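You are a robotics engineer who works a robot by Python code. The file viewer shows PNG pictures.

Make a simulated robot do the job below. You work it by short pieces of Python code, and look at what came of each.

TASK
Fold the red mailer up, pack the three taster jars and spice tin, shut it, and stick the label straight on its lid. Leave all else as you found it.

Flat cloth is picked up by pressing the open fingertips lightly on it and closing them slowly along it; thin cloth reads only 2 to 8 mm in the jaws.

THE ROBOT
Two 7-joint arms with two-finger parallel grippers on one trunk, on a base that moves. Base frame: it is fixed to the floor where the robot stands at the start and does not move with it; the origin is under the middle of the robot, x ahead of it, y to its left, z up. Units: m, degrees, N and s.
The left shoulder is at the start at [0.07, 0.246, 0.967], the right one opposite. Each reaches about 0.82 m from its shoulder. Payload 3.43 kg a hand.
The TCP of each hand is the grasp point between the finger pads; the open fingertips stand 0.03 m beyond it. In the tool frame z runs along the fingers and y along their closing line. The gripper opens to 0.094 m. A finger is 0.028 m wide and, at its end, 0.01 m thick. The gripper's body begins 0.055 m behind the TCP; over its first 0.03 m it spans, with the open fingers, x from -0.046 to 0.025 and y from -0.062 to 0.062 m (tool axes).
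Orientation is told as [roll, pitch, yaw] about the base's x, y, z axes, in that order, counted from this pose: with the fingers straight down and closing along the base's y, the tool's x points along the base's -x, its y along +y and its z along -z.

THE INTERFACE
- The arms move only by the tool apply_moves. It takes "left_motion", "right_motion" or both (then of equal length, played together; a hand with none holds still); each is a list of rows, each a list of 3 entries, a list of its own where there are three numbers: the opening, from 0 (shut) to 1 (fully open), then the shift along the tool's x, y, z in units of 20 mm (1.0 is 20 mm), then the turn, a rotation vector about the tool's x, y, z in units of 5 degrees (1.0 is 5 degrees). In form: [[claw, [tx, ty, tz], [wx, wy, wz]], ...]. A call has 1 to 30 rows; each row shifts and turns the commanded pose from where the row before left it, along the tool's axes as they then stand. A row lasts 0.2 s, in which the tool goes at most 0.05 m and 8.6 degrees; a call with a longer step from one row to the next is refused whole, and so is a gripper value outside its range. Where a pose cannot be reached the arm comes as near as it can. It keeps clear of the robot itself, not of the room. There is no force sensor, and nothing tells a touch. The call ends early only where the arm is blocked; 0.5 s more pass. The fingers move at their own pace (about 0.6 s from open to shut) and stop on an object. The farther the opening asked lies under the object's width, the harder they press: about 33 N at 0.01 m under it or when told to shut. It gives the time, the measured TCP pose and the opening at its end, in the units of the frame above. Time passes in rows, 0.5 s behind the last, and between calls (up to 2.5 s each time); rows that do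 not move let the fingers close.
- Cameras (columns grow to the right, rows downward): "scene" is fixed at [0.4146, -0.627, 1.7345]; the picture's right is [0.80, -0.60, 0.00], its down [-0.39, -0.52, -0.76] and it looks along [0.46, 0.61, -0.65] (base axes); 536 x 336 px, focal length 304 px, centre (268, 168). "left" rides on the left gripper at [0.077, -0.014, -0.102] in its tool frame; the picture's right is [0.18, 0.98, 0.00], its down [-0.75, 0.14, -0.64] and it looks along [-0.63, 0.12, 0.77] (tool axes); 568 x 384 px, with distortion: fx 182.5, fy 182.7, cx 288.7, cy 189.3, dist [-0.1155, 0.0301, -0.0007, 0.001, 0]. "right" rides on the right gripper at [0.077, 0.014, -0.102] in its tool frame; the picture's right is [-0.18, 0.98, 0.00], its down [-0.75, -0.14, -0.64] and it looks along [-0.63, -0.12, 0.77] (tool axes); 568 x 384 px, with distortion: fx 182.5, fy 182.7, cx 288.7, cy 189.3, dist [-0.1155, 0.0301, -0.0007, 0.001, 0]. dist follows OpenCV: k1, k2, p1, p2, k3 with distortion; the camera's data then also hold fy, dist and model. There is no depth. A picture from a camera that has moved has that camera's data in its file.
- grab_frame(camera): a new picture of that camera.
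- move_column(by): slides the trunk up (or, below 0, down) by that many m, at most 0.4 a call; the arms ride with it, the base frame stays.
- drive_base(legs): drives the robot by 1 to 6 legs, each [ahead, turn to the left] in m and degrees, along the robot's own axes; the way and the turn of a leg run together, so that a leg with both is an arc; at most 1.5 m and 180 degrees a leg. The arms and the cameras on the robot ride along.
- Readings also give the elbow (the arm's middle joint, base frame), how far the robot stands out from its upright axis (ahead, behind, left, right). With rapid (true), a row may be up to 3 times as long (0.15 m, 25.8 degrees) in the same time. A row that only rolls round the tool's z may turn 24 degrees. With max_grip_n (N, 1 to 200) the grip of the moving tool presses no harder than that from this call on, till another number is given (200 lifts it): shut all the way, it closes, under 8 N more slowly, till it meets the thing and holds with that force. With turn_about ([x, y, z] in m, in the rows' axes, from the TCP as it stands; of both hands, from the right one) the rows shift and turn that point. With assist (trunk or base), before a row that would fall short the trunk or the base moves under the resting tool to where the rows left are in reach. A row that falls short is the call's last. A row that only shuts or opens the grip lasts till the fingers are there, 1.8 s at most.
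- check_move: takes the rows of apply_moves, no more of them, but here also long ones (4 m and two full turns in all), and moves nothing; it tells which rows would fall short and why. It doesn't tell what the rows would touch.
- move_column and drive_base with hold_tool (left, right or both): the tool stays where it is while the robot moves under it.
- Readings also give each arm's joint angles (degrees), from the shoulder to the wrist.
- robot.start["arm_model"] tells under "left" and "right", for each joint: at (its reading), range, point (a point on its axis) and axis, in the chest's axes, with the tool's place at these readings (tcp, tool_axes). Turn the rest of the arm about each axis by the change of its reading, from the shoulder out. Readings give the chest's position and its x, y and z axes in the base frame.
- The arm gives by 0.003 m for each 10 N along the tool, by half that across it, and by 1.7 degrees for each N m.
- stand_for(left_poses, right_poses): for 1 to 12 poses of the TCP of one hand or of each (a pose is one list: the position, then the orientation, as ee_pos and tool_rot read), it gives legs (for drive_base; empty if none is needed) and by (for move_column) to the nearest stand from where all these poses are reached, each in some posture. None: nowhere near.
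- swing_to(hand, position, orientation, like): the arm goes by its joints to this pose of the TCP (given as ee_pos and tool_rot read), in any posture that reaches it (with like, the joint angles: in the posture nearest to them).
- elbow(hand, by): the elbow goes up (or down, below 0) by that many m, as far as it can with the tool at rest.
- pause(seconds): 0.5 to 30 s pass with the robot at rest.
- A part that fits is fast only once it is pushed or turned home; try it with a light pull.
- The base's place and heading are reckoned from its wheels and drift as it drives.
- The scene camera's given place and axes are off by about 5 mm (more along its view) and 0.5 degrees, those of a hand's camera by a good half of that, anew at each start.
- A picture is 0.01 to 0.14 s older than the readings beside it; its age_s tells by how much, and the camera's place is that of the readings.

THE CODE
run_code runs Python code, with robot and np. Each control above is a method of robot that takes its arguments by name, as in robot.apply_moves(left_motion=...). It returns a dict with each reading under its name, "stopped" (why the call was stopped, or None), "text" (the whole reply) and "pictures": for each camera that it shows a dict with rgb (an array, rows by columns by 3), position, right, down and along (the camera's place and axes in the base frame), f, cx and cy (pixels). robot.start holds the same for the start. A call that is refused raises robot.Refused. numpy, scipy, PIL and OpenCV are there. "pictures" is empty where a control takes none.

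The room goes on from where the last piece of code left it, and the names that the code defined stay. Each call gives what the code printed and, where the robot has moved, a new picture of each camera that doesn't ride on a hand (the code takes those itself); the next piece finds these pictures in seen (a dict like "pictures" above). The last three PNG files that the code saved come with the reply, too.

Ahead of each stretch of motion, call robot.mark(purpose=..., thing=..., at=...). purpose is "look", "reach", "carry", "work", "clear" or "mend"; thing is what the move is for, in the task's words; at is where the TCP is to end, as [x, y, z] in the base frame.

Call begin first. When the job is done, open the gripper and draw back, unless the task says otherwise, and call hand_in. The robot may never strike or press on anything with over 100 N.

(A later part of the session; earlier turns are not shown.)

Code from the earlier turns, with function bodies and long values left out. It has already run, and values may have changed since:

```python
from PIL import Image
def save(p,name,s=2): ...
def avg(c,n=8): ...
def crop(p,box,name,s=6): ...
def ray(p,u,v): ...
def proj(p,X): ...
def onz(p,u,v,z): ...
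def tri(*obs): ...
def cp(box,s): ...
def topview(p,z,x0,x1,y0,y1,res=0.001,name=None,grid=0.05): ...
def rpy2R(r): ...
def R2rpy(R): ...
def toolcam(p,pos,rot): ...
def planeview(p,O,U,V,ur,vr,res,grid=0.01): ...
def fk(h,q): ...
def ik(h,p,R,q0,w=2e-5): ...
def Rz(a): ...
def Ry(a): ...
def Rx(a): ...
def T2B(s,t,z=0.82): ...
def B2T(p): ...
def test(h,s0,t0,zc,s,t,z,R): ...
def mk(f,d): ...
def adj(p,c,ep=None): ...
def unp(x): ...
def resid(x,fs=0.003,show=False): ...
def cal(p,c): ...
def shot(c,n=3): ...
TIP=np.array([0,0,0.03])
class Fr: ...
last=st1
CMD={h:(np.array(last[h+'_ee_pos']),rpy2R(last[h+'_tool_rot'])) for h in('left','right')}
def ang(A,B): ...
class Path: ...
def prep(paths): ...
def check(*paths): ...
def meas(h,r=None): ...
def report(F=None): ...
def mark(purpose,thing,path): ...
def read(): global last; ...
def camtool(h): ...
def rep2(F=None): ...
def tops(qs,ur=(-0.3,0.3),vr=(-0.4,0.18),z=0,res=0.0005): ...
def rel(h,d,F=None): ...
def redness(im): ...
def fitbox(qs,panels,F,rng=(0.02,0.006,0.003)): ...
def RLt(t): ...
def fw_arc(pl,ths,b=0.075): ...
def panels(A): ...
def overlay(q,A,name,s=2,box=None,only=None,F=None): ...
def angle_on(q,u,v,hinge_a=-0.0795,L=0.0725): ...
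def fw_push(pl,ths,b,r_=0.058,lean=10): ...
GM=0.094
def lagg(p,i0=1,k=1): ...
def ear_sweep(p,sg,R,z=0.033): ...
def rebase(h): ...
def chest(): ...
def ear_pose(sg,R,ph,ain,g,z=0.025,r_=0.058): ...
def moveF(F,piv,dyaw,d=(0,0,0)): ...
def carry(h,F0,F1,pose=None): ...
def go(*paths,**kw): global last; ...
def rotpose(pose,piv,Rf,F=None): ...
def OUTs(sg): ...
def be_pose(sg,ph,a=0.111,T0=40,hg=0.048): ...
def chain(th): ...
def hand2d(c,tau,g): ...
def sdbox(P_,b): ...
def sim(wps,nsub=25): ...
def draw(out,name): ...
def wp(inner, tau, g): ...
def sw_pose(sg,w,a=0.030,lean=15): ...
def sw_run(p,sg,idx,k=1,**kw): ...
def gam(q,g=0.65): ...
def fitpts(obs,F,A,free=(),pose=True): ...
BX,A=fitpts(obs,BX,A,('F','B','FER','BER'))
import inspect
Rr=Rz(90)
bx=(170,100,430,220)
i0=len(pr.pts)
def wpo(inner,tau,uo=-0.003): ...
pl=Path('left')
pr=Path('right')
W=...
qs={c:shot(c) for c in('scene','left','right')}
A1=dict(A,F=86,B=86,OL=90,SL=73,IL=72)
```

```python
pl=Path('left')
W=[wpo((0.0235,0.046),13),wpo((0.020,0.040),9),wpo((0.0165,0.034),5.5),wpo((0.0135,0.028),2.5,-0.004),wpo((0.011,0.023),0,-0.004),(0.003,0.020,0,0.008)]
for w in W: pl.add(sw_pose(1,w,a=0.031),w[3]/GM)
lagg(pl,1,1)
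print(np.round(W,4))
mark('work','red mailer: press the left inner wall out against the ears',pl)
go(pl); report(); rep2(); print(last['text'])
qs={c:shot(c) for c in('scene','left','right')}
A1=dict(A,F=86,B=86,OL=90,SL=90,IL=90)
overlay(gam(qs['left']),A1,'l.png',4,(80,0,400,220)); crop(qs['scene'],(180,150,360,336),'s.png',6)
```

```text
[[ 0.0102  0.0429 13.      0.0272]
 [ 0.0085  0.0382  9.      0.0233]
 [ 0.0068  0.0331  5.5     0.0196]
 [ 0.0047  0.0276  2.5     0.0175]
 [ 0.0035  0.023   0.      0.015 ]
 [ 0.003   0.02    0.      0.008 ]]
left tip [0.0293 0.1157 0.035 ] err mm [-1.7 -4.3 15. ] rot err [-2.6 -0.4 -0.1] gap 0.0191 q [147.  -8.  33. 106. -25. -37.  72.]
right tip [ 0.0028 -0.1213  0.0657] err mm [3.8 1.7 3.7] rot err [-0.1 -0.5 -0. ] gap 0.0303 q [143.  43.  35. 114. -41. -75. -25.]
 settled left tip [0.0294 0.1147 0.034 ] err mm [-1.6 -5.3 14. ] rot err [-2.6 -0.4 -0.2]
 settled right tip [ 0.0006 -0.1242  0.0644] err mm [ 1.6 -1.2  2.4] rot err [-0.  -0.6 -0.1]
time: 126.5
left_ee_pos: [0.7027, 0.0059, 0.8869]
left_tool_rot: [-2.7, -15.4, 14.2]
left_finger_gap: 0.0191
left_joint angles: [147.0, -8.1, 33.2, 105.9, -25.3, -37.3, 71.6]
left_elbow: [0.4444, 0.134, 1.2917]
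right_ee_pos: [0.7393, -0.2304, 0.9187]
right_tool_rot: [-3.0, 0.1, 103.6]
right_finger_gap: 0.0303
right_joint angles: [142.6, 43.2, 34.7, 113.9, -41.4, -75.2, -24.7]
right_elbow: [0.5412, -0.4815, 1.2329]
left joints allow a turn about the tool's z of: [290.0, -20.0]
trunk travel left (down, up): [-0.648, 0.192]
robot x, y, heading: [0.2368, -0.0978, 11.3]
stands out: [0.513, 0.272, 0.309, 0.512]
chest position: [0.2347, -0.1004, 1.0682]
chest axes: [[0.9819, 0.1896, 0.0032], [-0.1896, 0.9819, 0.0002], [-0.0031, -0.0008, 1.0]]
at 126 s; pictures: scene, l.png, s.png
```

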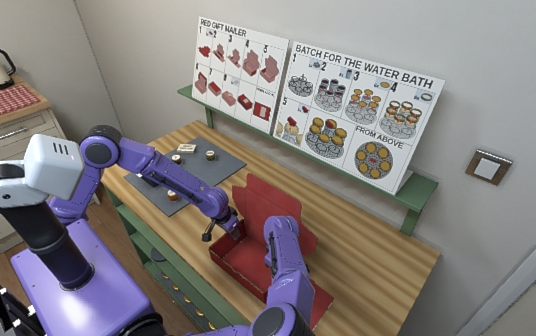

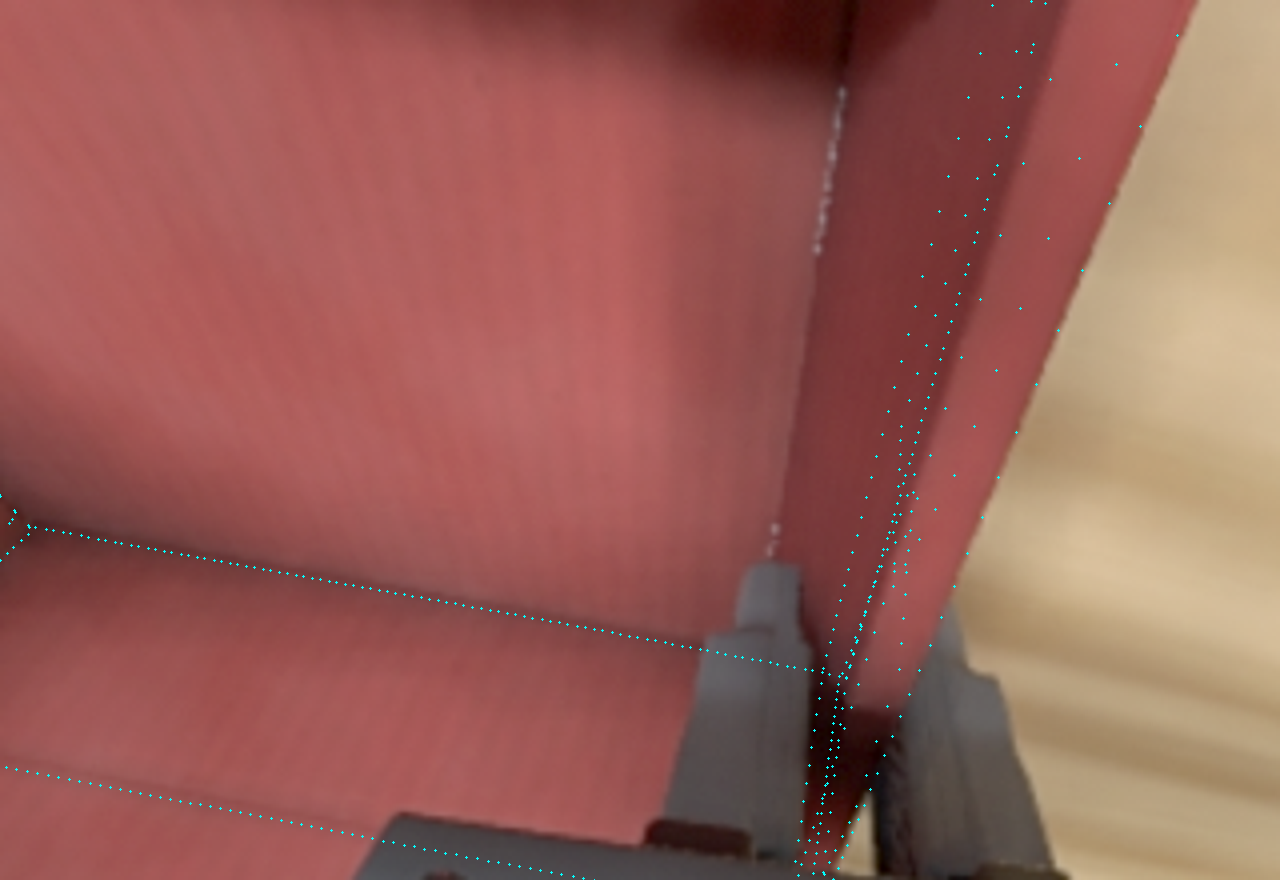

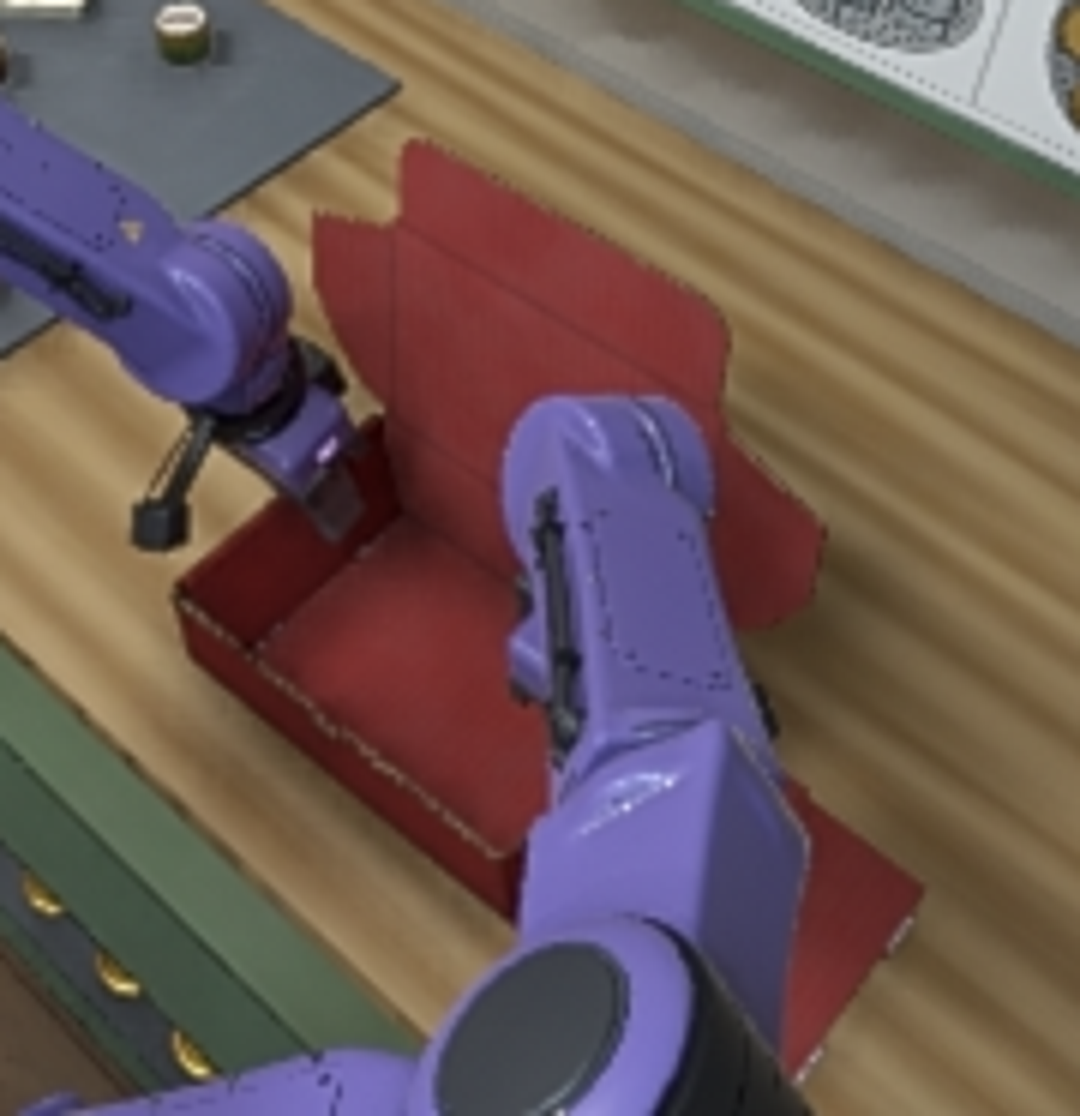

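```python
pl=Path('left')
for w in [(0.003,0.028,0,0.004),(0.003,0.034,0,0.002),(0.003,0.036,0,0.002)]: pl.add(sw_pose(1,w,a=0.030),w[3]/GM)
pl.wait(1)
mark('work','red mailer: press the left inner wall out against the ears',pl)
go(pl); report(); rep2(); print(last['text'].splitlines()[-1])
qs={c:shot(c) for c in('scene','left','right')}
overlay(gam(qs['left']),A1,'l.png',4,(80,0,400,220)); crop(qs['scene'],(180,150,360,336),'s.png',6)
```

```text
left tip [0.0291 0.1163 0.0393] err mm [-0.9 -3.7  3.3] rot err [-2.3 -0.5  0. ] gap 0.0182 q [148.  -8.  33. 107. -25. -38.  72.]
right tip [ 0.0028 -0.1213  0.0656] err mm [3.8 1.7 3.6] rot err [-0.1 -0.2 -0. ] gap 0.0305 q [143.  43.  35. 114. -41. -76. -25.]
 settled left tip [0.0282 0.1177 0.0382] err mm [-1.8 -2.3  2.2] rot err [-2.4 -0.4 -0. ]
 settled right tip [ 0.0013 -0.1231  0.0653] err mm [ 2.3 -0.1  3.3] rot err [ 0.1 -0.2 -0. ]
chest axes: [[0.9819, 0.1894, 0.0011], [-0.1894, 0.9819, 0.0002], [-0.001, -0.0004, 1.0]]
at 127 s; pictures: scene, l.png, s.png
```

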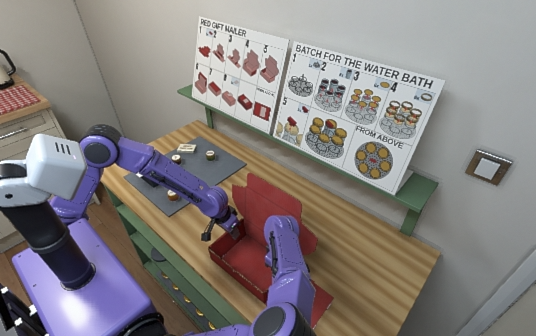

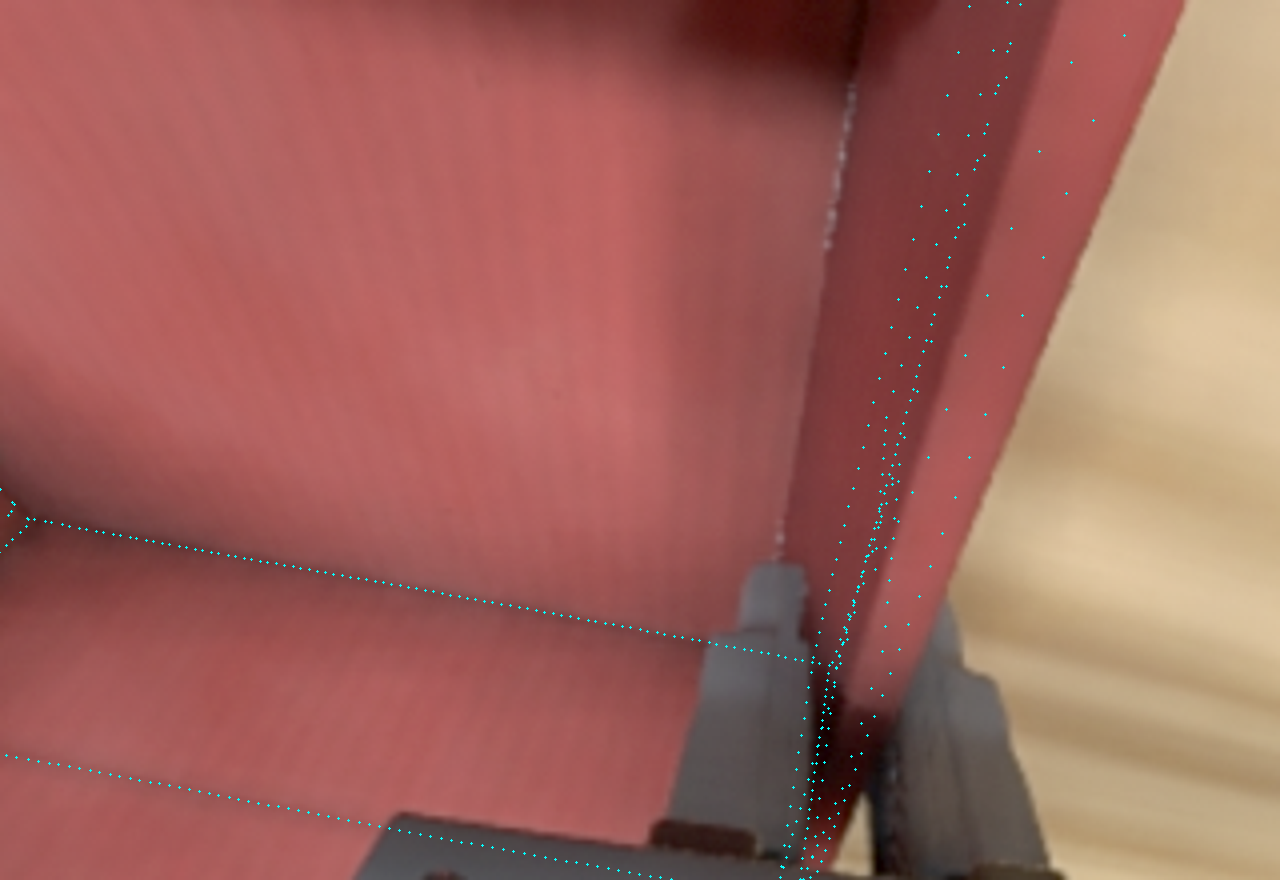

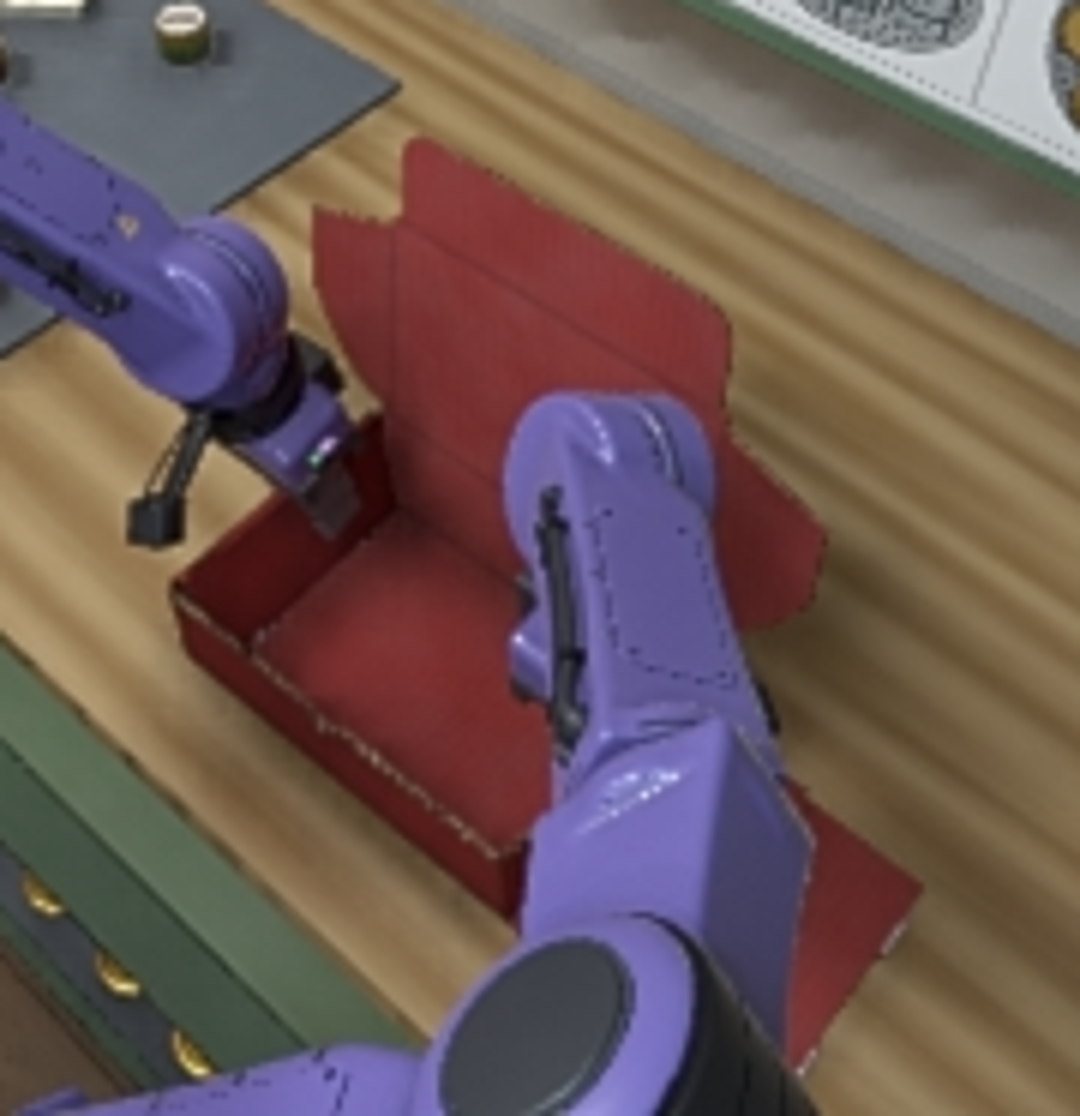

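```python
pl=Path('left')
for ui,z in [(0.019,0.038),(0.0225,0.029),(0.026,0.020),(0.0285,0.012)]:
    w=wpo((ui,z),0,-0.005); pl.add(sw_pose(1,w,a=0.024 if z<0.03 else 0.029),w[3]/GM)
i0=len(pl.pts)
for u,z,g in [(0.009,0.012,0.026),(0.006,0.013,0.018),(0.003,0.014,0.010),(0.0025,0.0145,0.002)]: pl.add(sw_pose(1,(u,z,0,g),a=0.024),g/GM)
lagg(pl,i0,1); pl.wait(1)
mark('work','red mailer: press the left inner wall out against the ears',pl)
go(pl); report(); rep2()
qs={c:shot(c) for c in('scene','left','right')}
overlay(gam(qs['left']),A1,'l.png',4,(80,0,400,220)); crop(qs['scene'],(180,150,360,336),'s.png',6); crop(gam(qs['left']),(200,0,420,200),'l2.png',5)
```

```text
left tip [0.0241 0.1216 0.017 ] err mm [0.1 1.1 2.5] rot err [ 0.1 -0.2 -0.1] gap 0.0127 q [147. -12.  32. 107. -25. -36.  73.]
right tip [ 0.002  -0.121   0.0644] err mm [3.  2.  2.4] rot err [-0.  -0.4 -0.1] gap 0.0306 q [143.  43.  35. 114. -41. -75. -24.]
 settled left tip [0.0241 0.1214 0.0159] err mm [0.1 0.9 1.4] rot err [ 0.1 -0.2 -0.1]
 settled right tip [ 0.0018 -0.1239  0.0658] err mm [ 2.8 -0.9  3.8] rot err [-0.  -0.3 -0.1]
at 131 s; pictures: scene, l.png, s.png, l2.png
```

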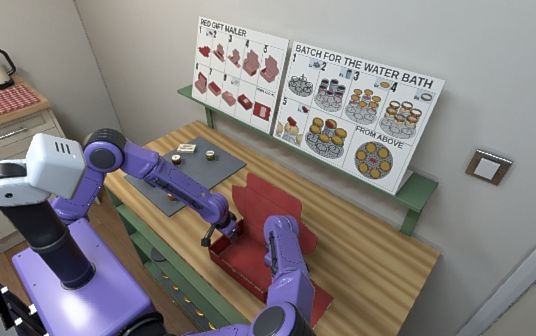

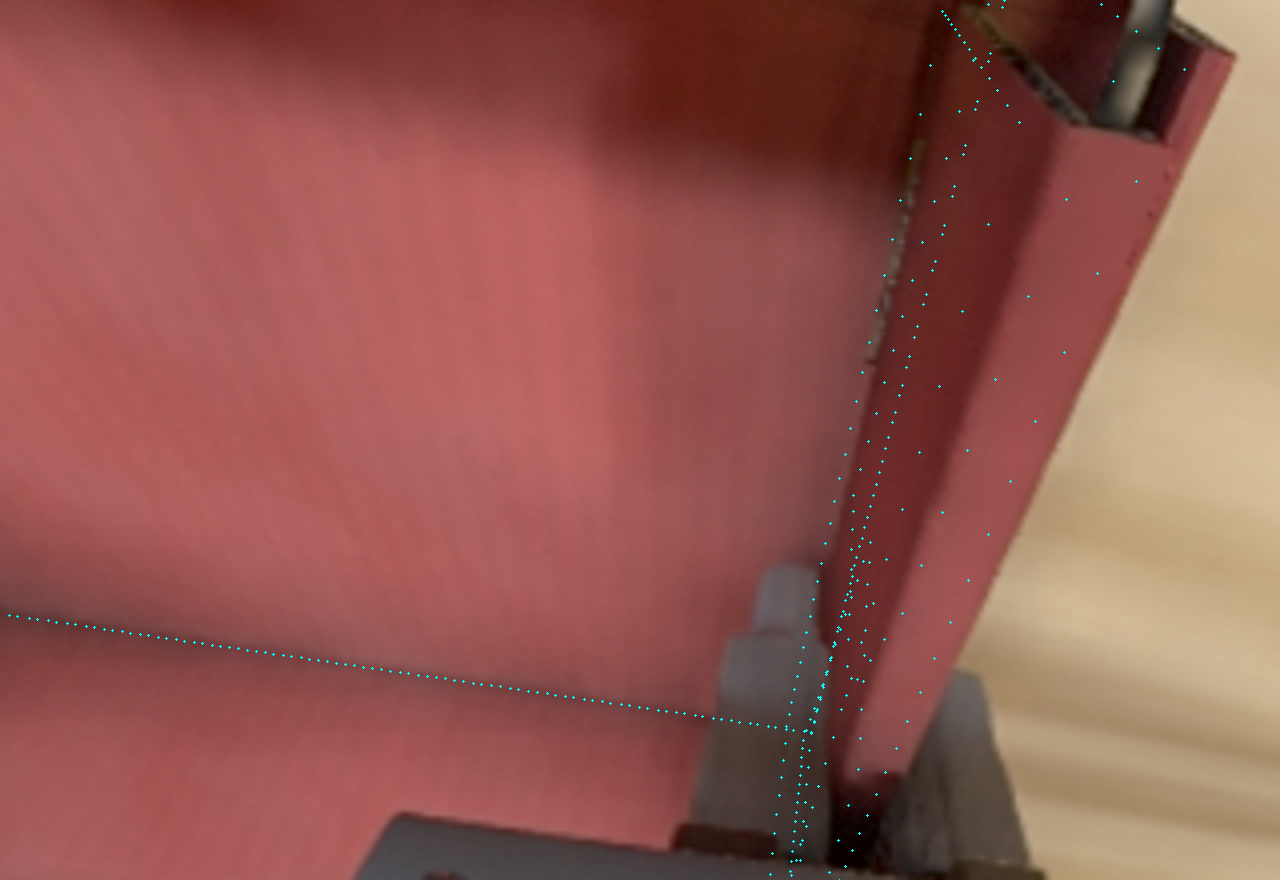

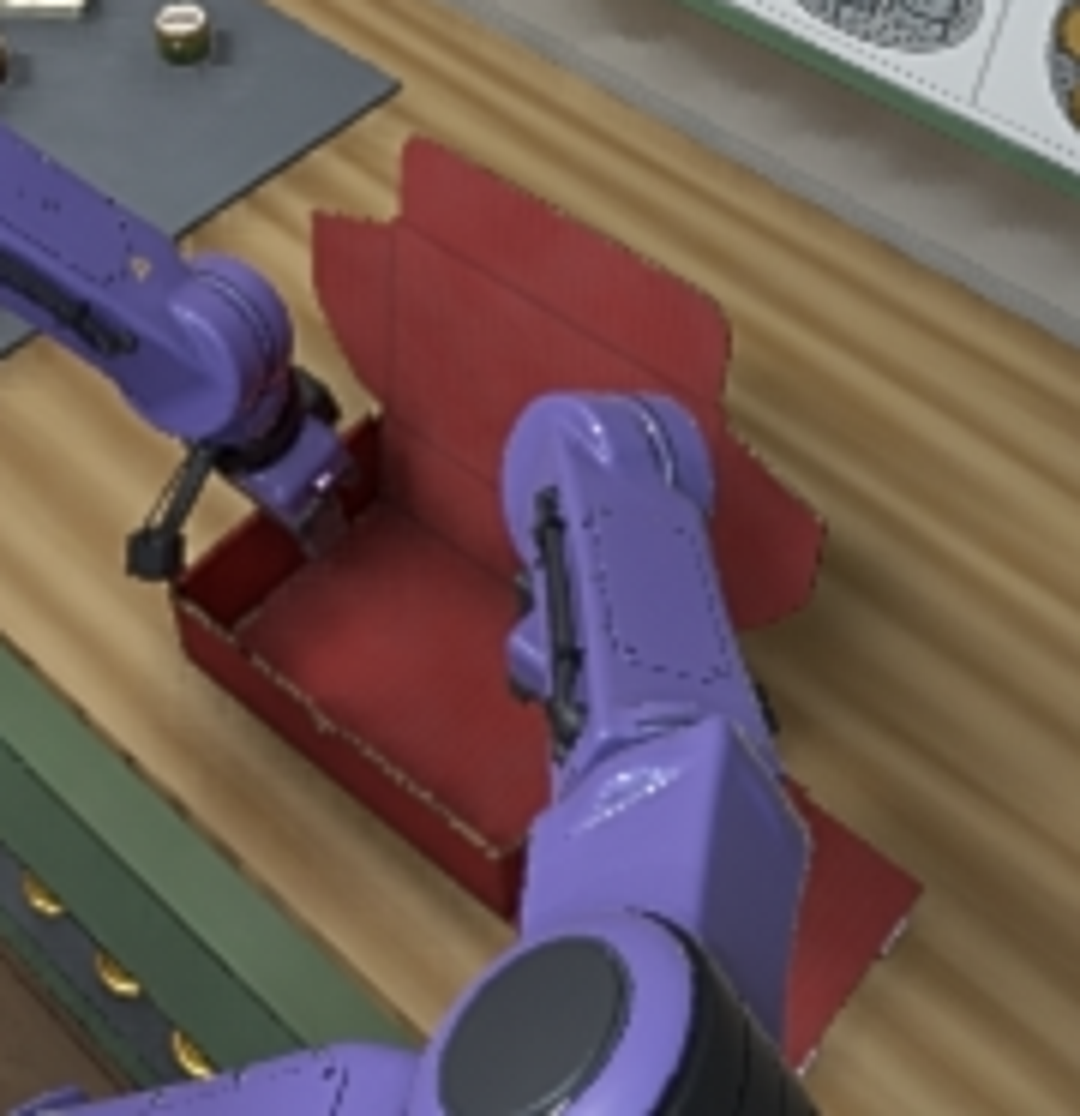

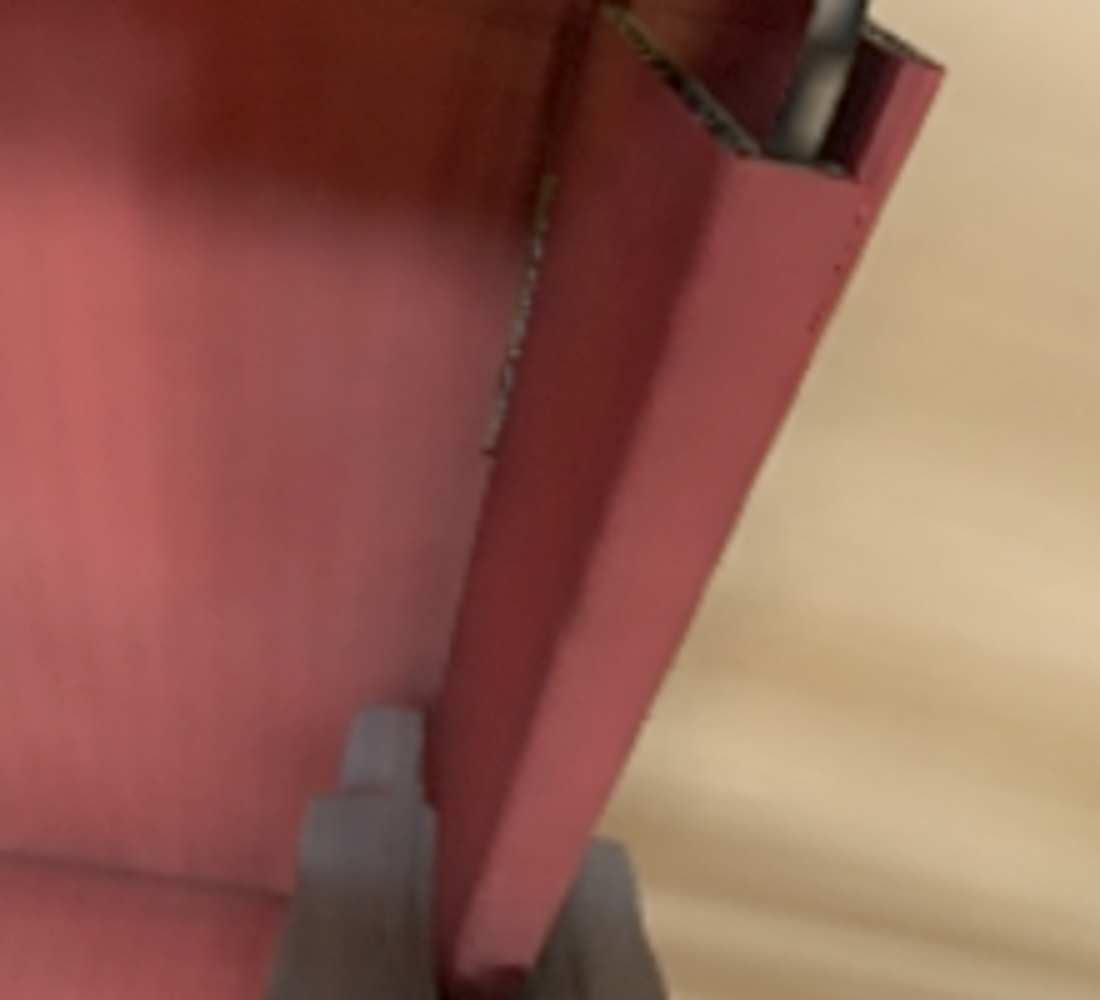

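```python
print(last['text'])
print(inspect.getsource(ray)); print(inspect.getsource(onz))
def onpl(q,uv,k,val,F=None):
    F=F or BX; d=F.R.T@ray(q,*uv); o=F.inv(q['position']); t=(val-o[k])/d[k]; return o+t*d
c=cp((200,0),5); q=qs['left']
print('cam',BX.inv(q['position']))
for nm,uv,a in[('inner top outer face',(735,153),-.076),('spine/inner corner',(757,155),-.076),('spine end',(860,181),-.076),('outer top in',(905,62),-.08),('outer top out',(945,70),-.08),('inner bottom',(600,3),-.073)]:
    print(nm,(onpl(q,c(*uv),0,a)*1000).round(1))
for uv in[(550,175),(488,453),(440,690)]: print((onpl(q,c(*uv),2,0)*1000).round(1))
crop(gam(qs['left']),(280,0,400,110),'l2.png',9)
```

```text
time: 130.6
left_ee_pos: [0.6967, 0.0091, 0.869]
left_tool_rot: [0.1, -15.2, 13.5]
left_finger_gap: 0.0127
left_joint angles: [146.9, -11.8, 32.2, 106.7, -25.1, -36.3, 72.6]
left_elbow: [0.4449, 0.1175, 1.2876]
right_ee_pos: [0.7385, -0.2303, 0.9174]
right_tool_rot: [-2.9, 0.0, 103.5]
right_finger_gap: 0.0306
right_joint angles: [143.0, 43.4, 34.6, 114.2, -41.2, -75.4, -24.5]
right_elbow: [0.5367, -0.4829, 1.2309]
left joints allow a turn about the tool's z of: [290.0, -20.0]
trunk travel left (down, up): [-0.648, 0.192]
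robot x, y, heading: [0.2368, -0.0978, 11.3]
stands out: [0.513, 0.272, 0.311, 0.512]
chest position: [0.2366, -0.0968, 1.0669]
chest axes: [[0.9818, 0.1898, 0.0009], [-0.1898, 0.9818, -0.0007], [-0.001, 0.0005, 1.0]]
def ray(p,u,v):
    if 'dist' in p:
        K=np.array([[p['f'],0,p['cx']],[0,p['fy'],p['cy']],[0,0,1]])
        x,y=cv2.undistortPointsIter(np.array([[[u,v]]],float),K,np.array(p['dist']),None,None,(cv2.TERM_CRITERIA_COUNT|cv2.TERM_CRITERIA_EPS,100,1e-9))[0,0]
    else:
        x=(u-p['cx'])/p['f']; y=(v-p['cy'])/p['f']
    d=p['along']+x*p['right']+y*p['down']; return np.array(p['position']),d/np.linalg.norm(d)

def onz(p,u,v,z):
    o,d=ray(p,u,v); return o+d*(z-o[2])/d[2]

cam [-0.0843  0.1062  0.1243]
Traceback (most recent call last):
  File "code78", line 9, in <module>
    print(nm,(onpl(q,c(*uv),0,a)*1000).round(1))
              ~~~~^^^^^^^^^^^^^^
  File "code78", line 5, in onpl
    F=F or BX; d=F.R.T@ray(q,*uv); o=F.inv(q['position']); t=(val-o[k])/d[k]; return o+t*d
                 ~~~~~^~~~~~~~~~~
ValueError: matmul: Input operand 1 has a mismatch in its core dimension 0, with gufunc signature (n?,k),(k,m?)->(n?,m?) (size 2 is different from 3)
at 131 s; pictures: none, as the robot has not moved
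```

```python
def onpl(q,uv,k,val,F=None):
    F=F or BX; o,d=ray(q,*uv); d=F.R.T@d; o=F.inv(o); t=(val-o[k])/d[k]; return o+t*d
pl=Path('left')
for u,z,g in [(0.0025,0.011,0.006),(0.0025,0.007,0.006),(0.0025,0.005,0.006),(0.0025,0.005,0.006),(0.003,0.009,0.024),(0.003,0.013,0.024)]: pl.add(sw_pose(1,(u,z,0,g),a=0.024),g/GM)
mark('work','red mailer: press the left inner wall down into its slots',pl)
go(pl); report(); rep2()
q0=qs['left']
qs={c:shot(c) for c in('scene','left','right')}
crop(qs['scene'],(180,150,360,336),'s.png',6); crop(gam(qs['left']),(200,0,420,200),'l2.png',5)
```

```text
left tip [0.0243 0.1189 0.0129] err mm [ 0.3 -1.1 -0.1] rot err [-0.3 -0.1 -0. ] gap 0.0243 q [146. -11.  32. 106. -27. -36.  74.]
right tip [ 0.0019 -0.1213  0.0643] err mm [2.9 1.7 2.3] rot err [ 0.1 -0.4 -0.1] gap 0.0311 q [143.  43.  35. 114. -41. -75. -24.]
 settled left tip [0.0221 0.1205 0.0129] err mm [-1.9  0.5 -0.1] rot err [-0.2  0.  -0.1]
 settled right tip [ 0.0013 -0.1228  0.0666] err mm [2.3 0.2 4.6] rot err [ 0.1 -0.4 -0. ]
at 132 s; pictures: scene, s.png, l2.png
```

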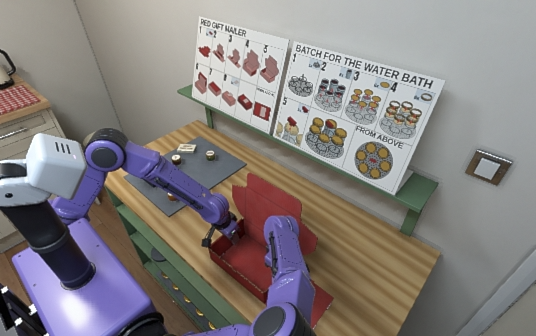

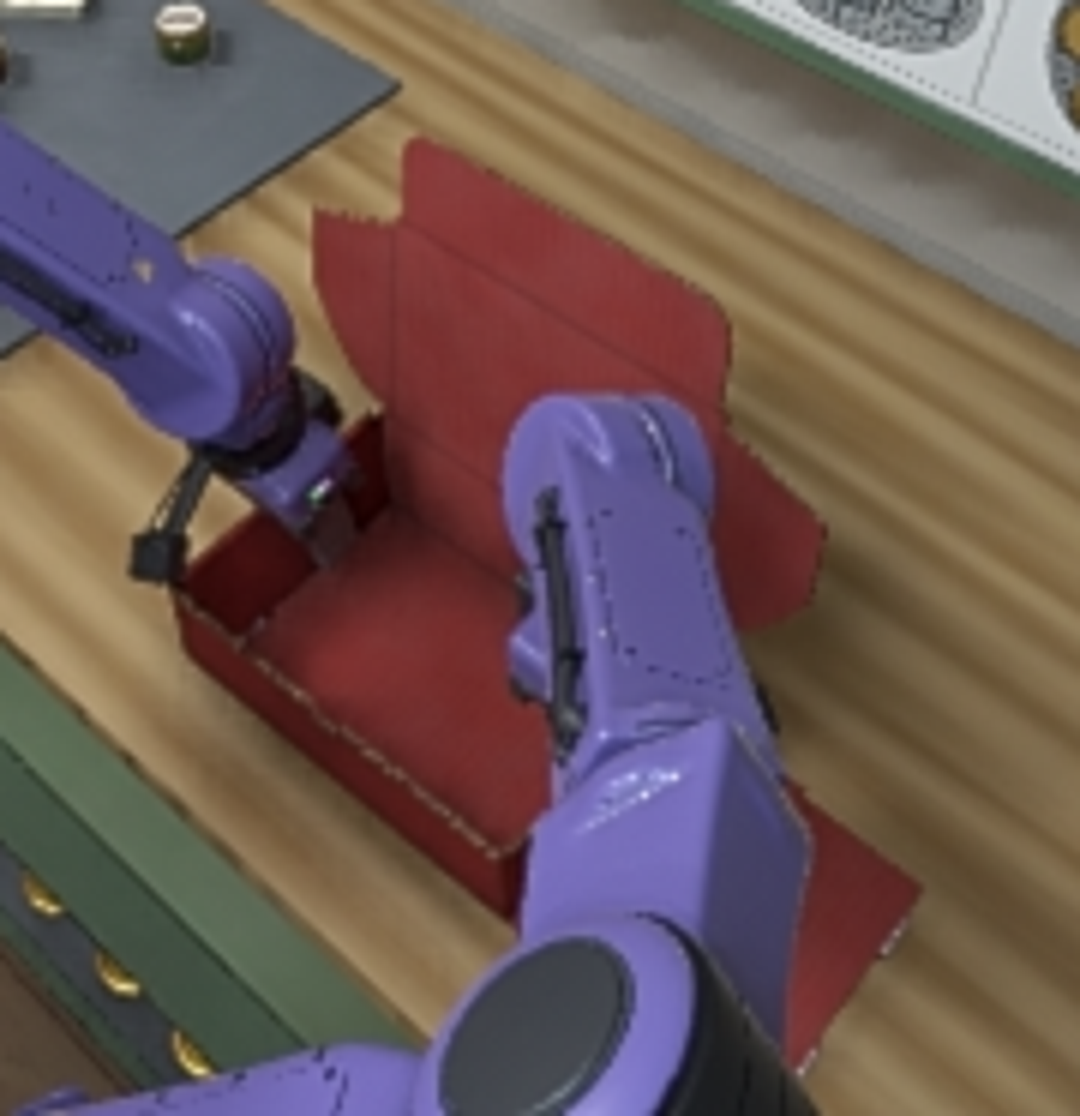

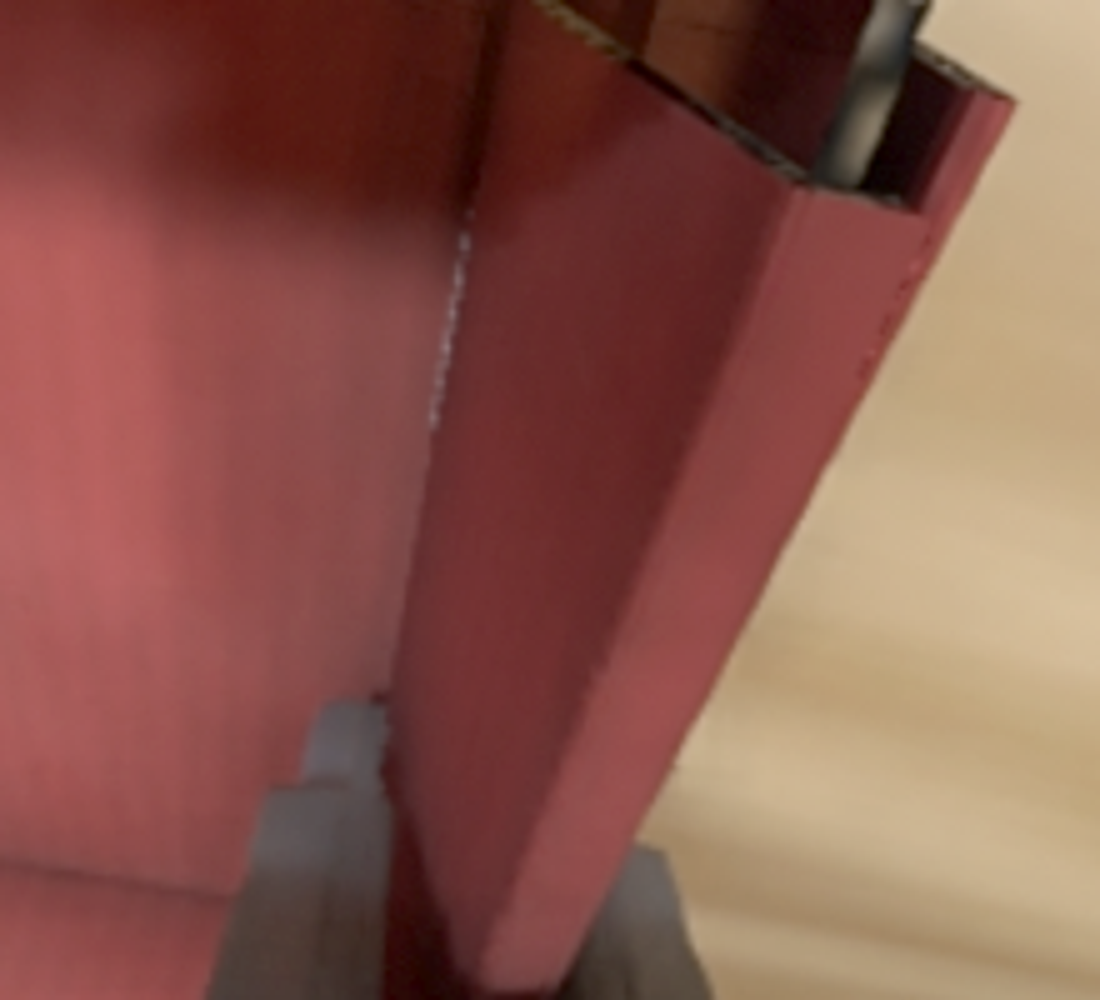

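```python
c=cp((200,0),5)
for q,pts,tb in[(q0,[(735,153),(757,155),(860,181),(905,62),(945,70),(470,900),(545,930)],[(550,175),(488,453),(440,690)]),(qs['left'],[(790,185),(812,183),(920,213),(975,90),(1018,102)],[(470,212),(432,430),(392,690)])]:
    print('cam',BX.inv(q['position']))
    for uv in pts: print('  top',uv,(onpl(q,c(*uv),2,0.074)*1000).round(1))
    for uv in tb: print('  tab',uv,(onpl(q,c(*uv),2,0)*1000).round(1))
def norm(q,box,s,name,lo=1,hi=99):
    im=q['rgb'][box[1]:box[3],box[0]:box[2]].astype(float); 
    a,b=np.percentile(im,lo,axis=(0,1)),np.percentile(im,hi,axis=(0,1)); im=np.clip((im-a)/(b-a),0,1)**0.8*255
    Image.fromarray(im.astype(np.uint8)).resize(((box[2]-box[0])*s,(box[3]-box[1])*s),Image.BICUBIC).save(name)
norm(q0,(270,0,350,110),10,'a.png',0.1,99.9); norm(qs['left'],(270,0,350,110),10,'b.png',0.1,99.9)
save(gam(qs['right']),'r.png',2)
```

```text
cam [-0.0843  0.1062  0.1243]
  top (735, 153) [-76.5 118.2  74. ]
  top (757, 155) [-76.6 119.1  74. ]
  top (860, 181) [-76.8 124.   74. ]
  top (905, 62) [-80.9 123.7  74. ]
  top (945, 70) [-81.  125.5  74. ]
  top (470, 900) [-21.5 117.5  74. ]
  top (545, 930) [-18.8 125.2  74. ]
  tab (550, 175) [-58.7 116.6   0. ]
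  tab (488, 453) [-26.  116.7  -0. ]
  tab (440, 690) [ 15.5 117.5   0. ]
cam [-0.0859  0.1061  0.1218]
  top (790, 185) [-78.1 119.9  74. ]
  top (812, 183) [-78.4 120.7  74. ]
  top (920, 213) [-78.5 125.8  74. ]
  top (975, 90) [-82.6 125.6  74. ]
  top (1018, 102) [-82.7 127.5  74. ]
  tab (470, 212) [-56.2 107.7   0. ]
  tab (432, 430) [-30.9 107.7   0. ]
  tab (392, 690) [ 12.9 108.5   0. ]
at 132 s; pictures: a.png, b.png, r.png
```

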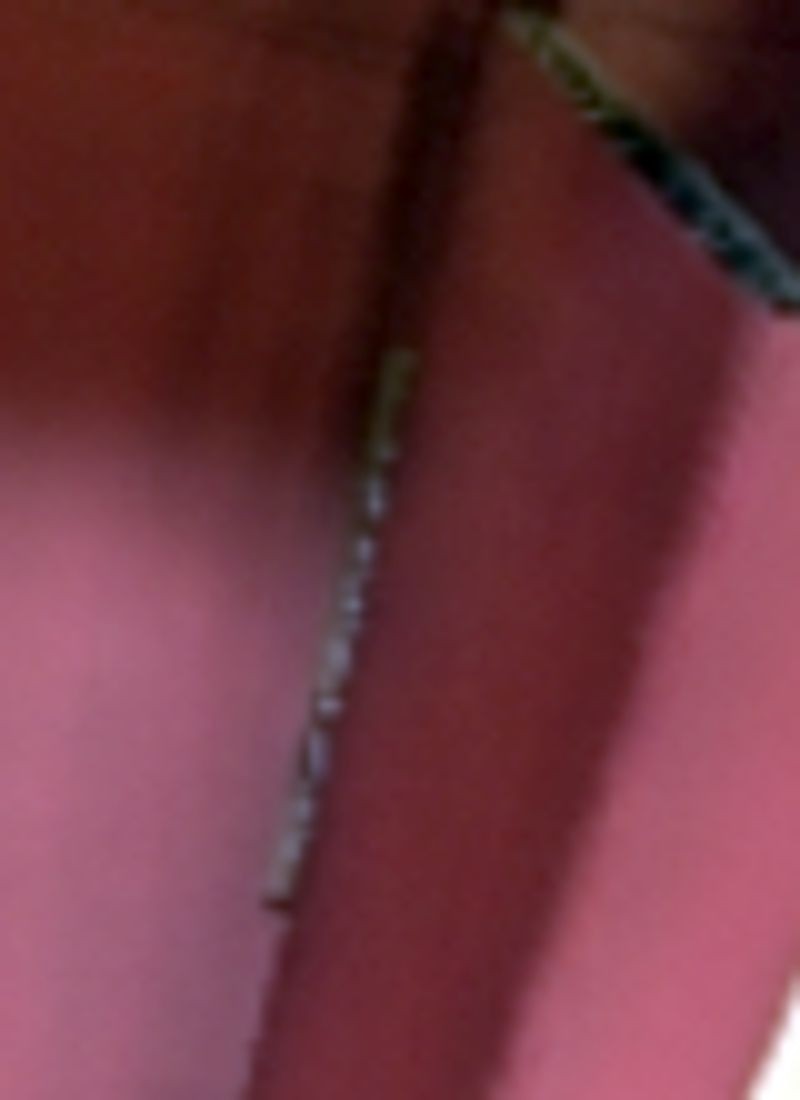

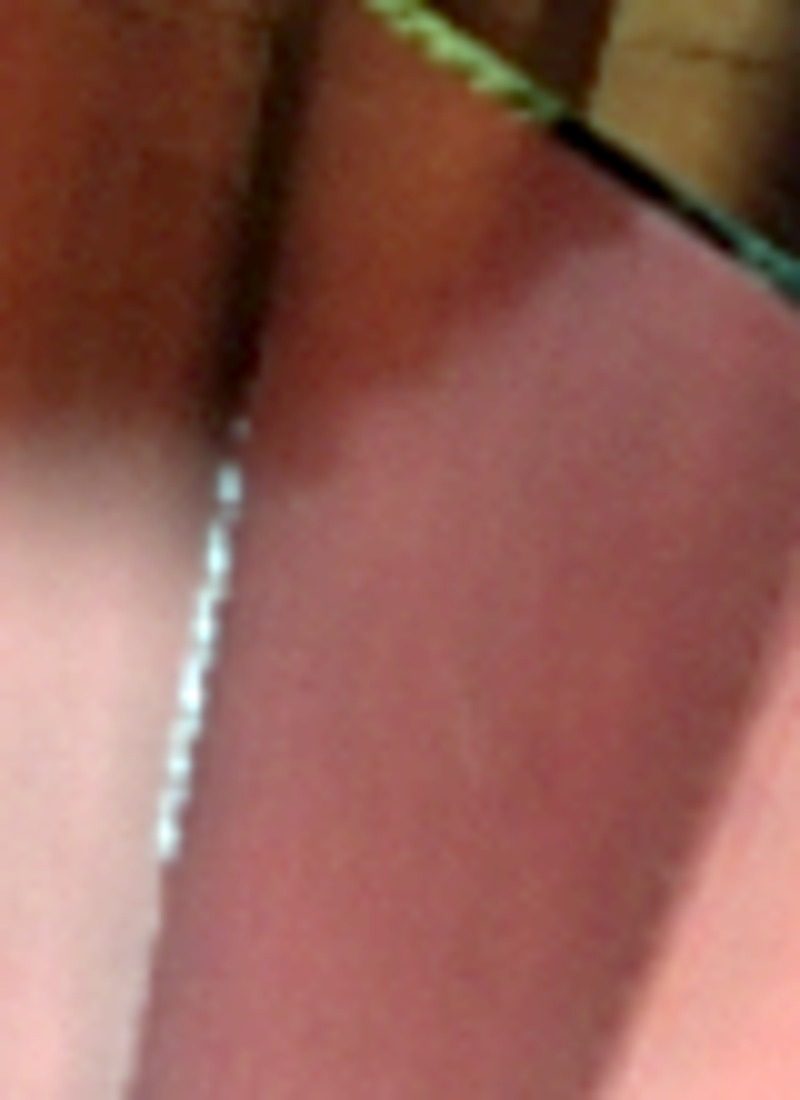

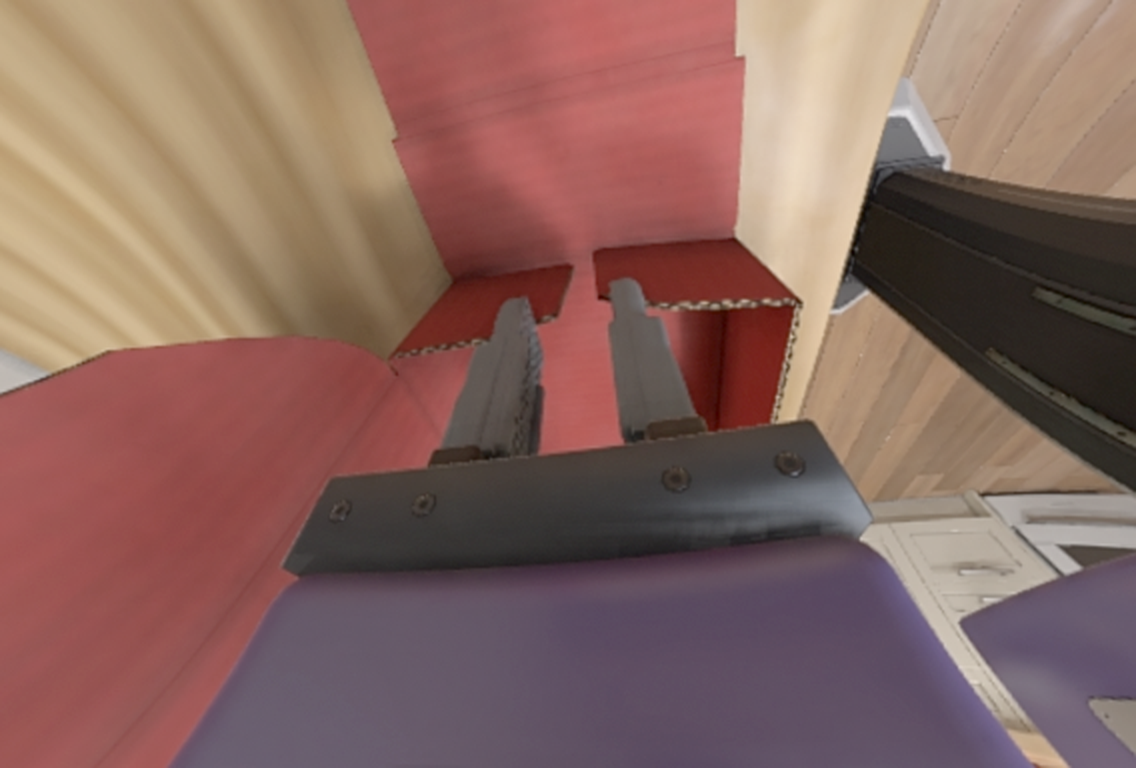

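```python
q=qs['left']; pc,Rc=camtool('left')
for uv in[(180,204),(395,222)]:
    o,d=ray(q,*uv); o=Rc.T@(o-pc); d=Rc.T@d; t=(-0.055-o[2])/d[2]; print('palm edge',o+t*d)
pl=Path('left')
for u,z,g,ln in [(0.003,0.018,0.024,21),(0.003,0.021,0.020,27),(0.002,0.021,0.002,27),(0.002,0.021,0.002,27),(0.002,0.020,0.0095,27),(0.002,0.014,0.0095,27),(0.002,0.009,0.0095,27),(0.002,0.004,0.0095,27),(0.002,0.001,0.0095,27)]:
    pl.add(sw_pose(1,(u,z,0,g),a=0.024,lean=ln),g/GM)
check(pl)
mark('work','red mailer: press the top of the left wall down so its tabs click',pl)
go(pl); report(); rep2()
qs={c:shot(c) for c in('scene','left','right')}
crop(qs['scene'],(180,150,360,336),'s.png',6); crop(gam(qs['left']),(200,0,460,220),'l2.png',5)
```

```text
palm edge [ 0.0215 -0.0474 -0.055 ]
palm edge [ 0.0274  0.0402 -0.055 ]
check 9 rows: every row is in reach
left tip [0.0227 0.1218 0.0107] err mm [-1.3  0.8  9.7] rot err [ 0.1 -0.3 -0.1] gap 0.014 q [144.  -7.  38. 114. -69. -38. 113.]
right tip [ 0.0013 -0.1202  0.0659] err mm [2.3 2.8 3.9] rot err [-0.  -0.6 -0. ] gap 0.0311 q [143.  43.  35. 114. -41. -75. -25.]
 settled left tip [0.0222 0.1219 0.0098] err mm [-1.8  0.9  8.8] rot err [ 0.1 -0.3 -0.1]
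 settled right tip [ 0.0012 -0.1218  0.0652] err mm [2.2 1.2 3.2] rot err [-0.1 -0.4 -0. ]
at 135 s; pictures: scene, s.png, l2.png
```

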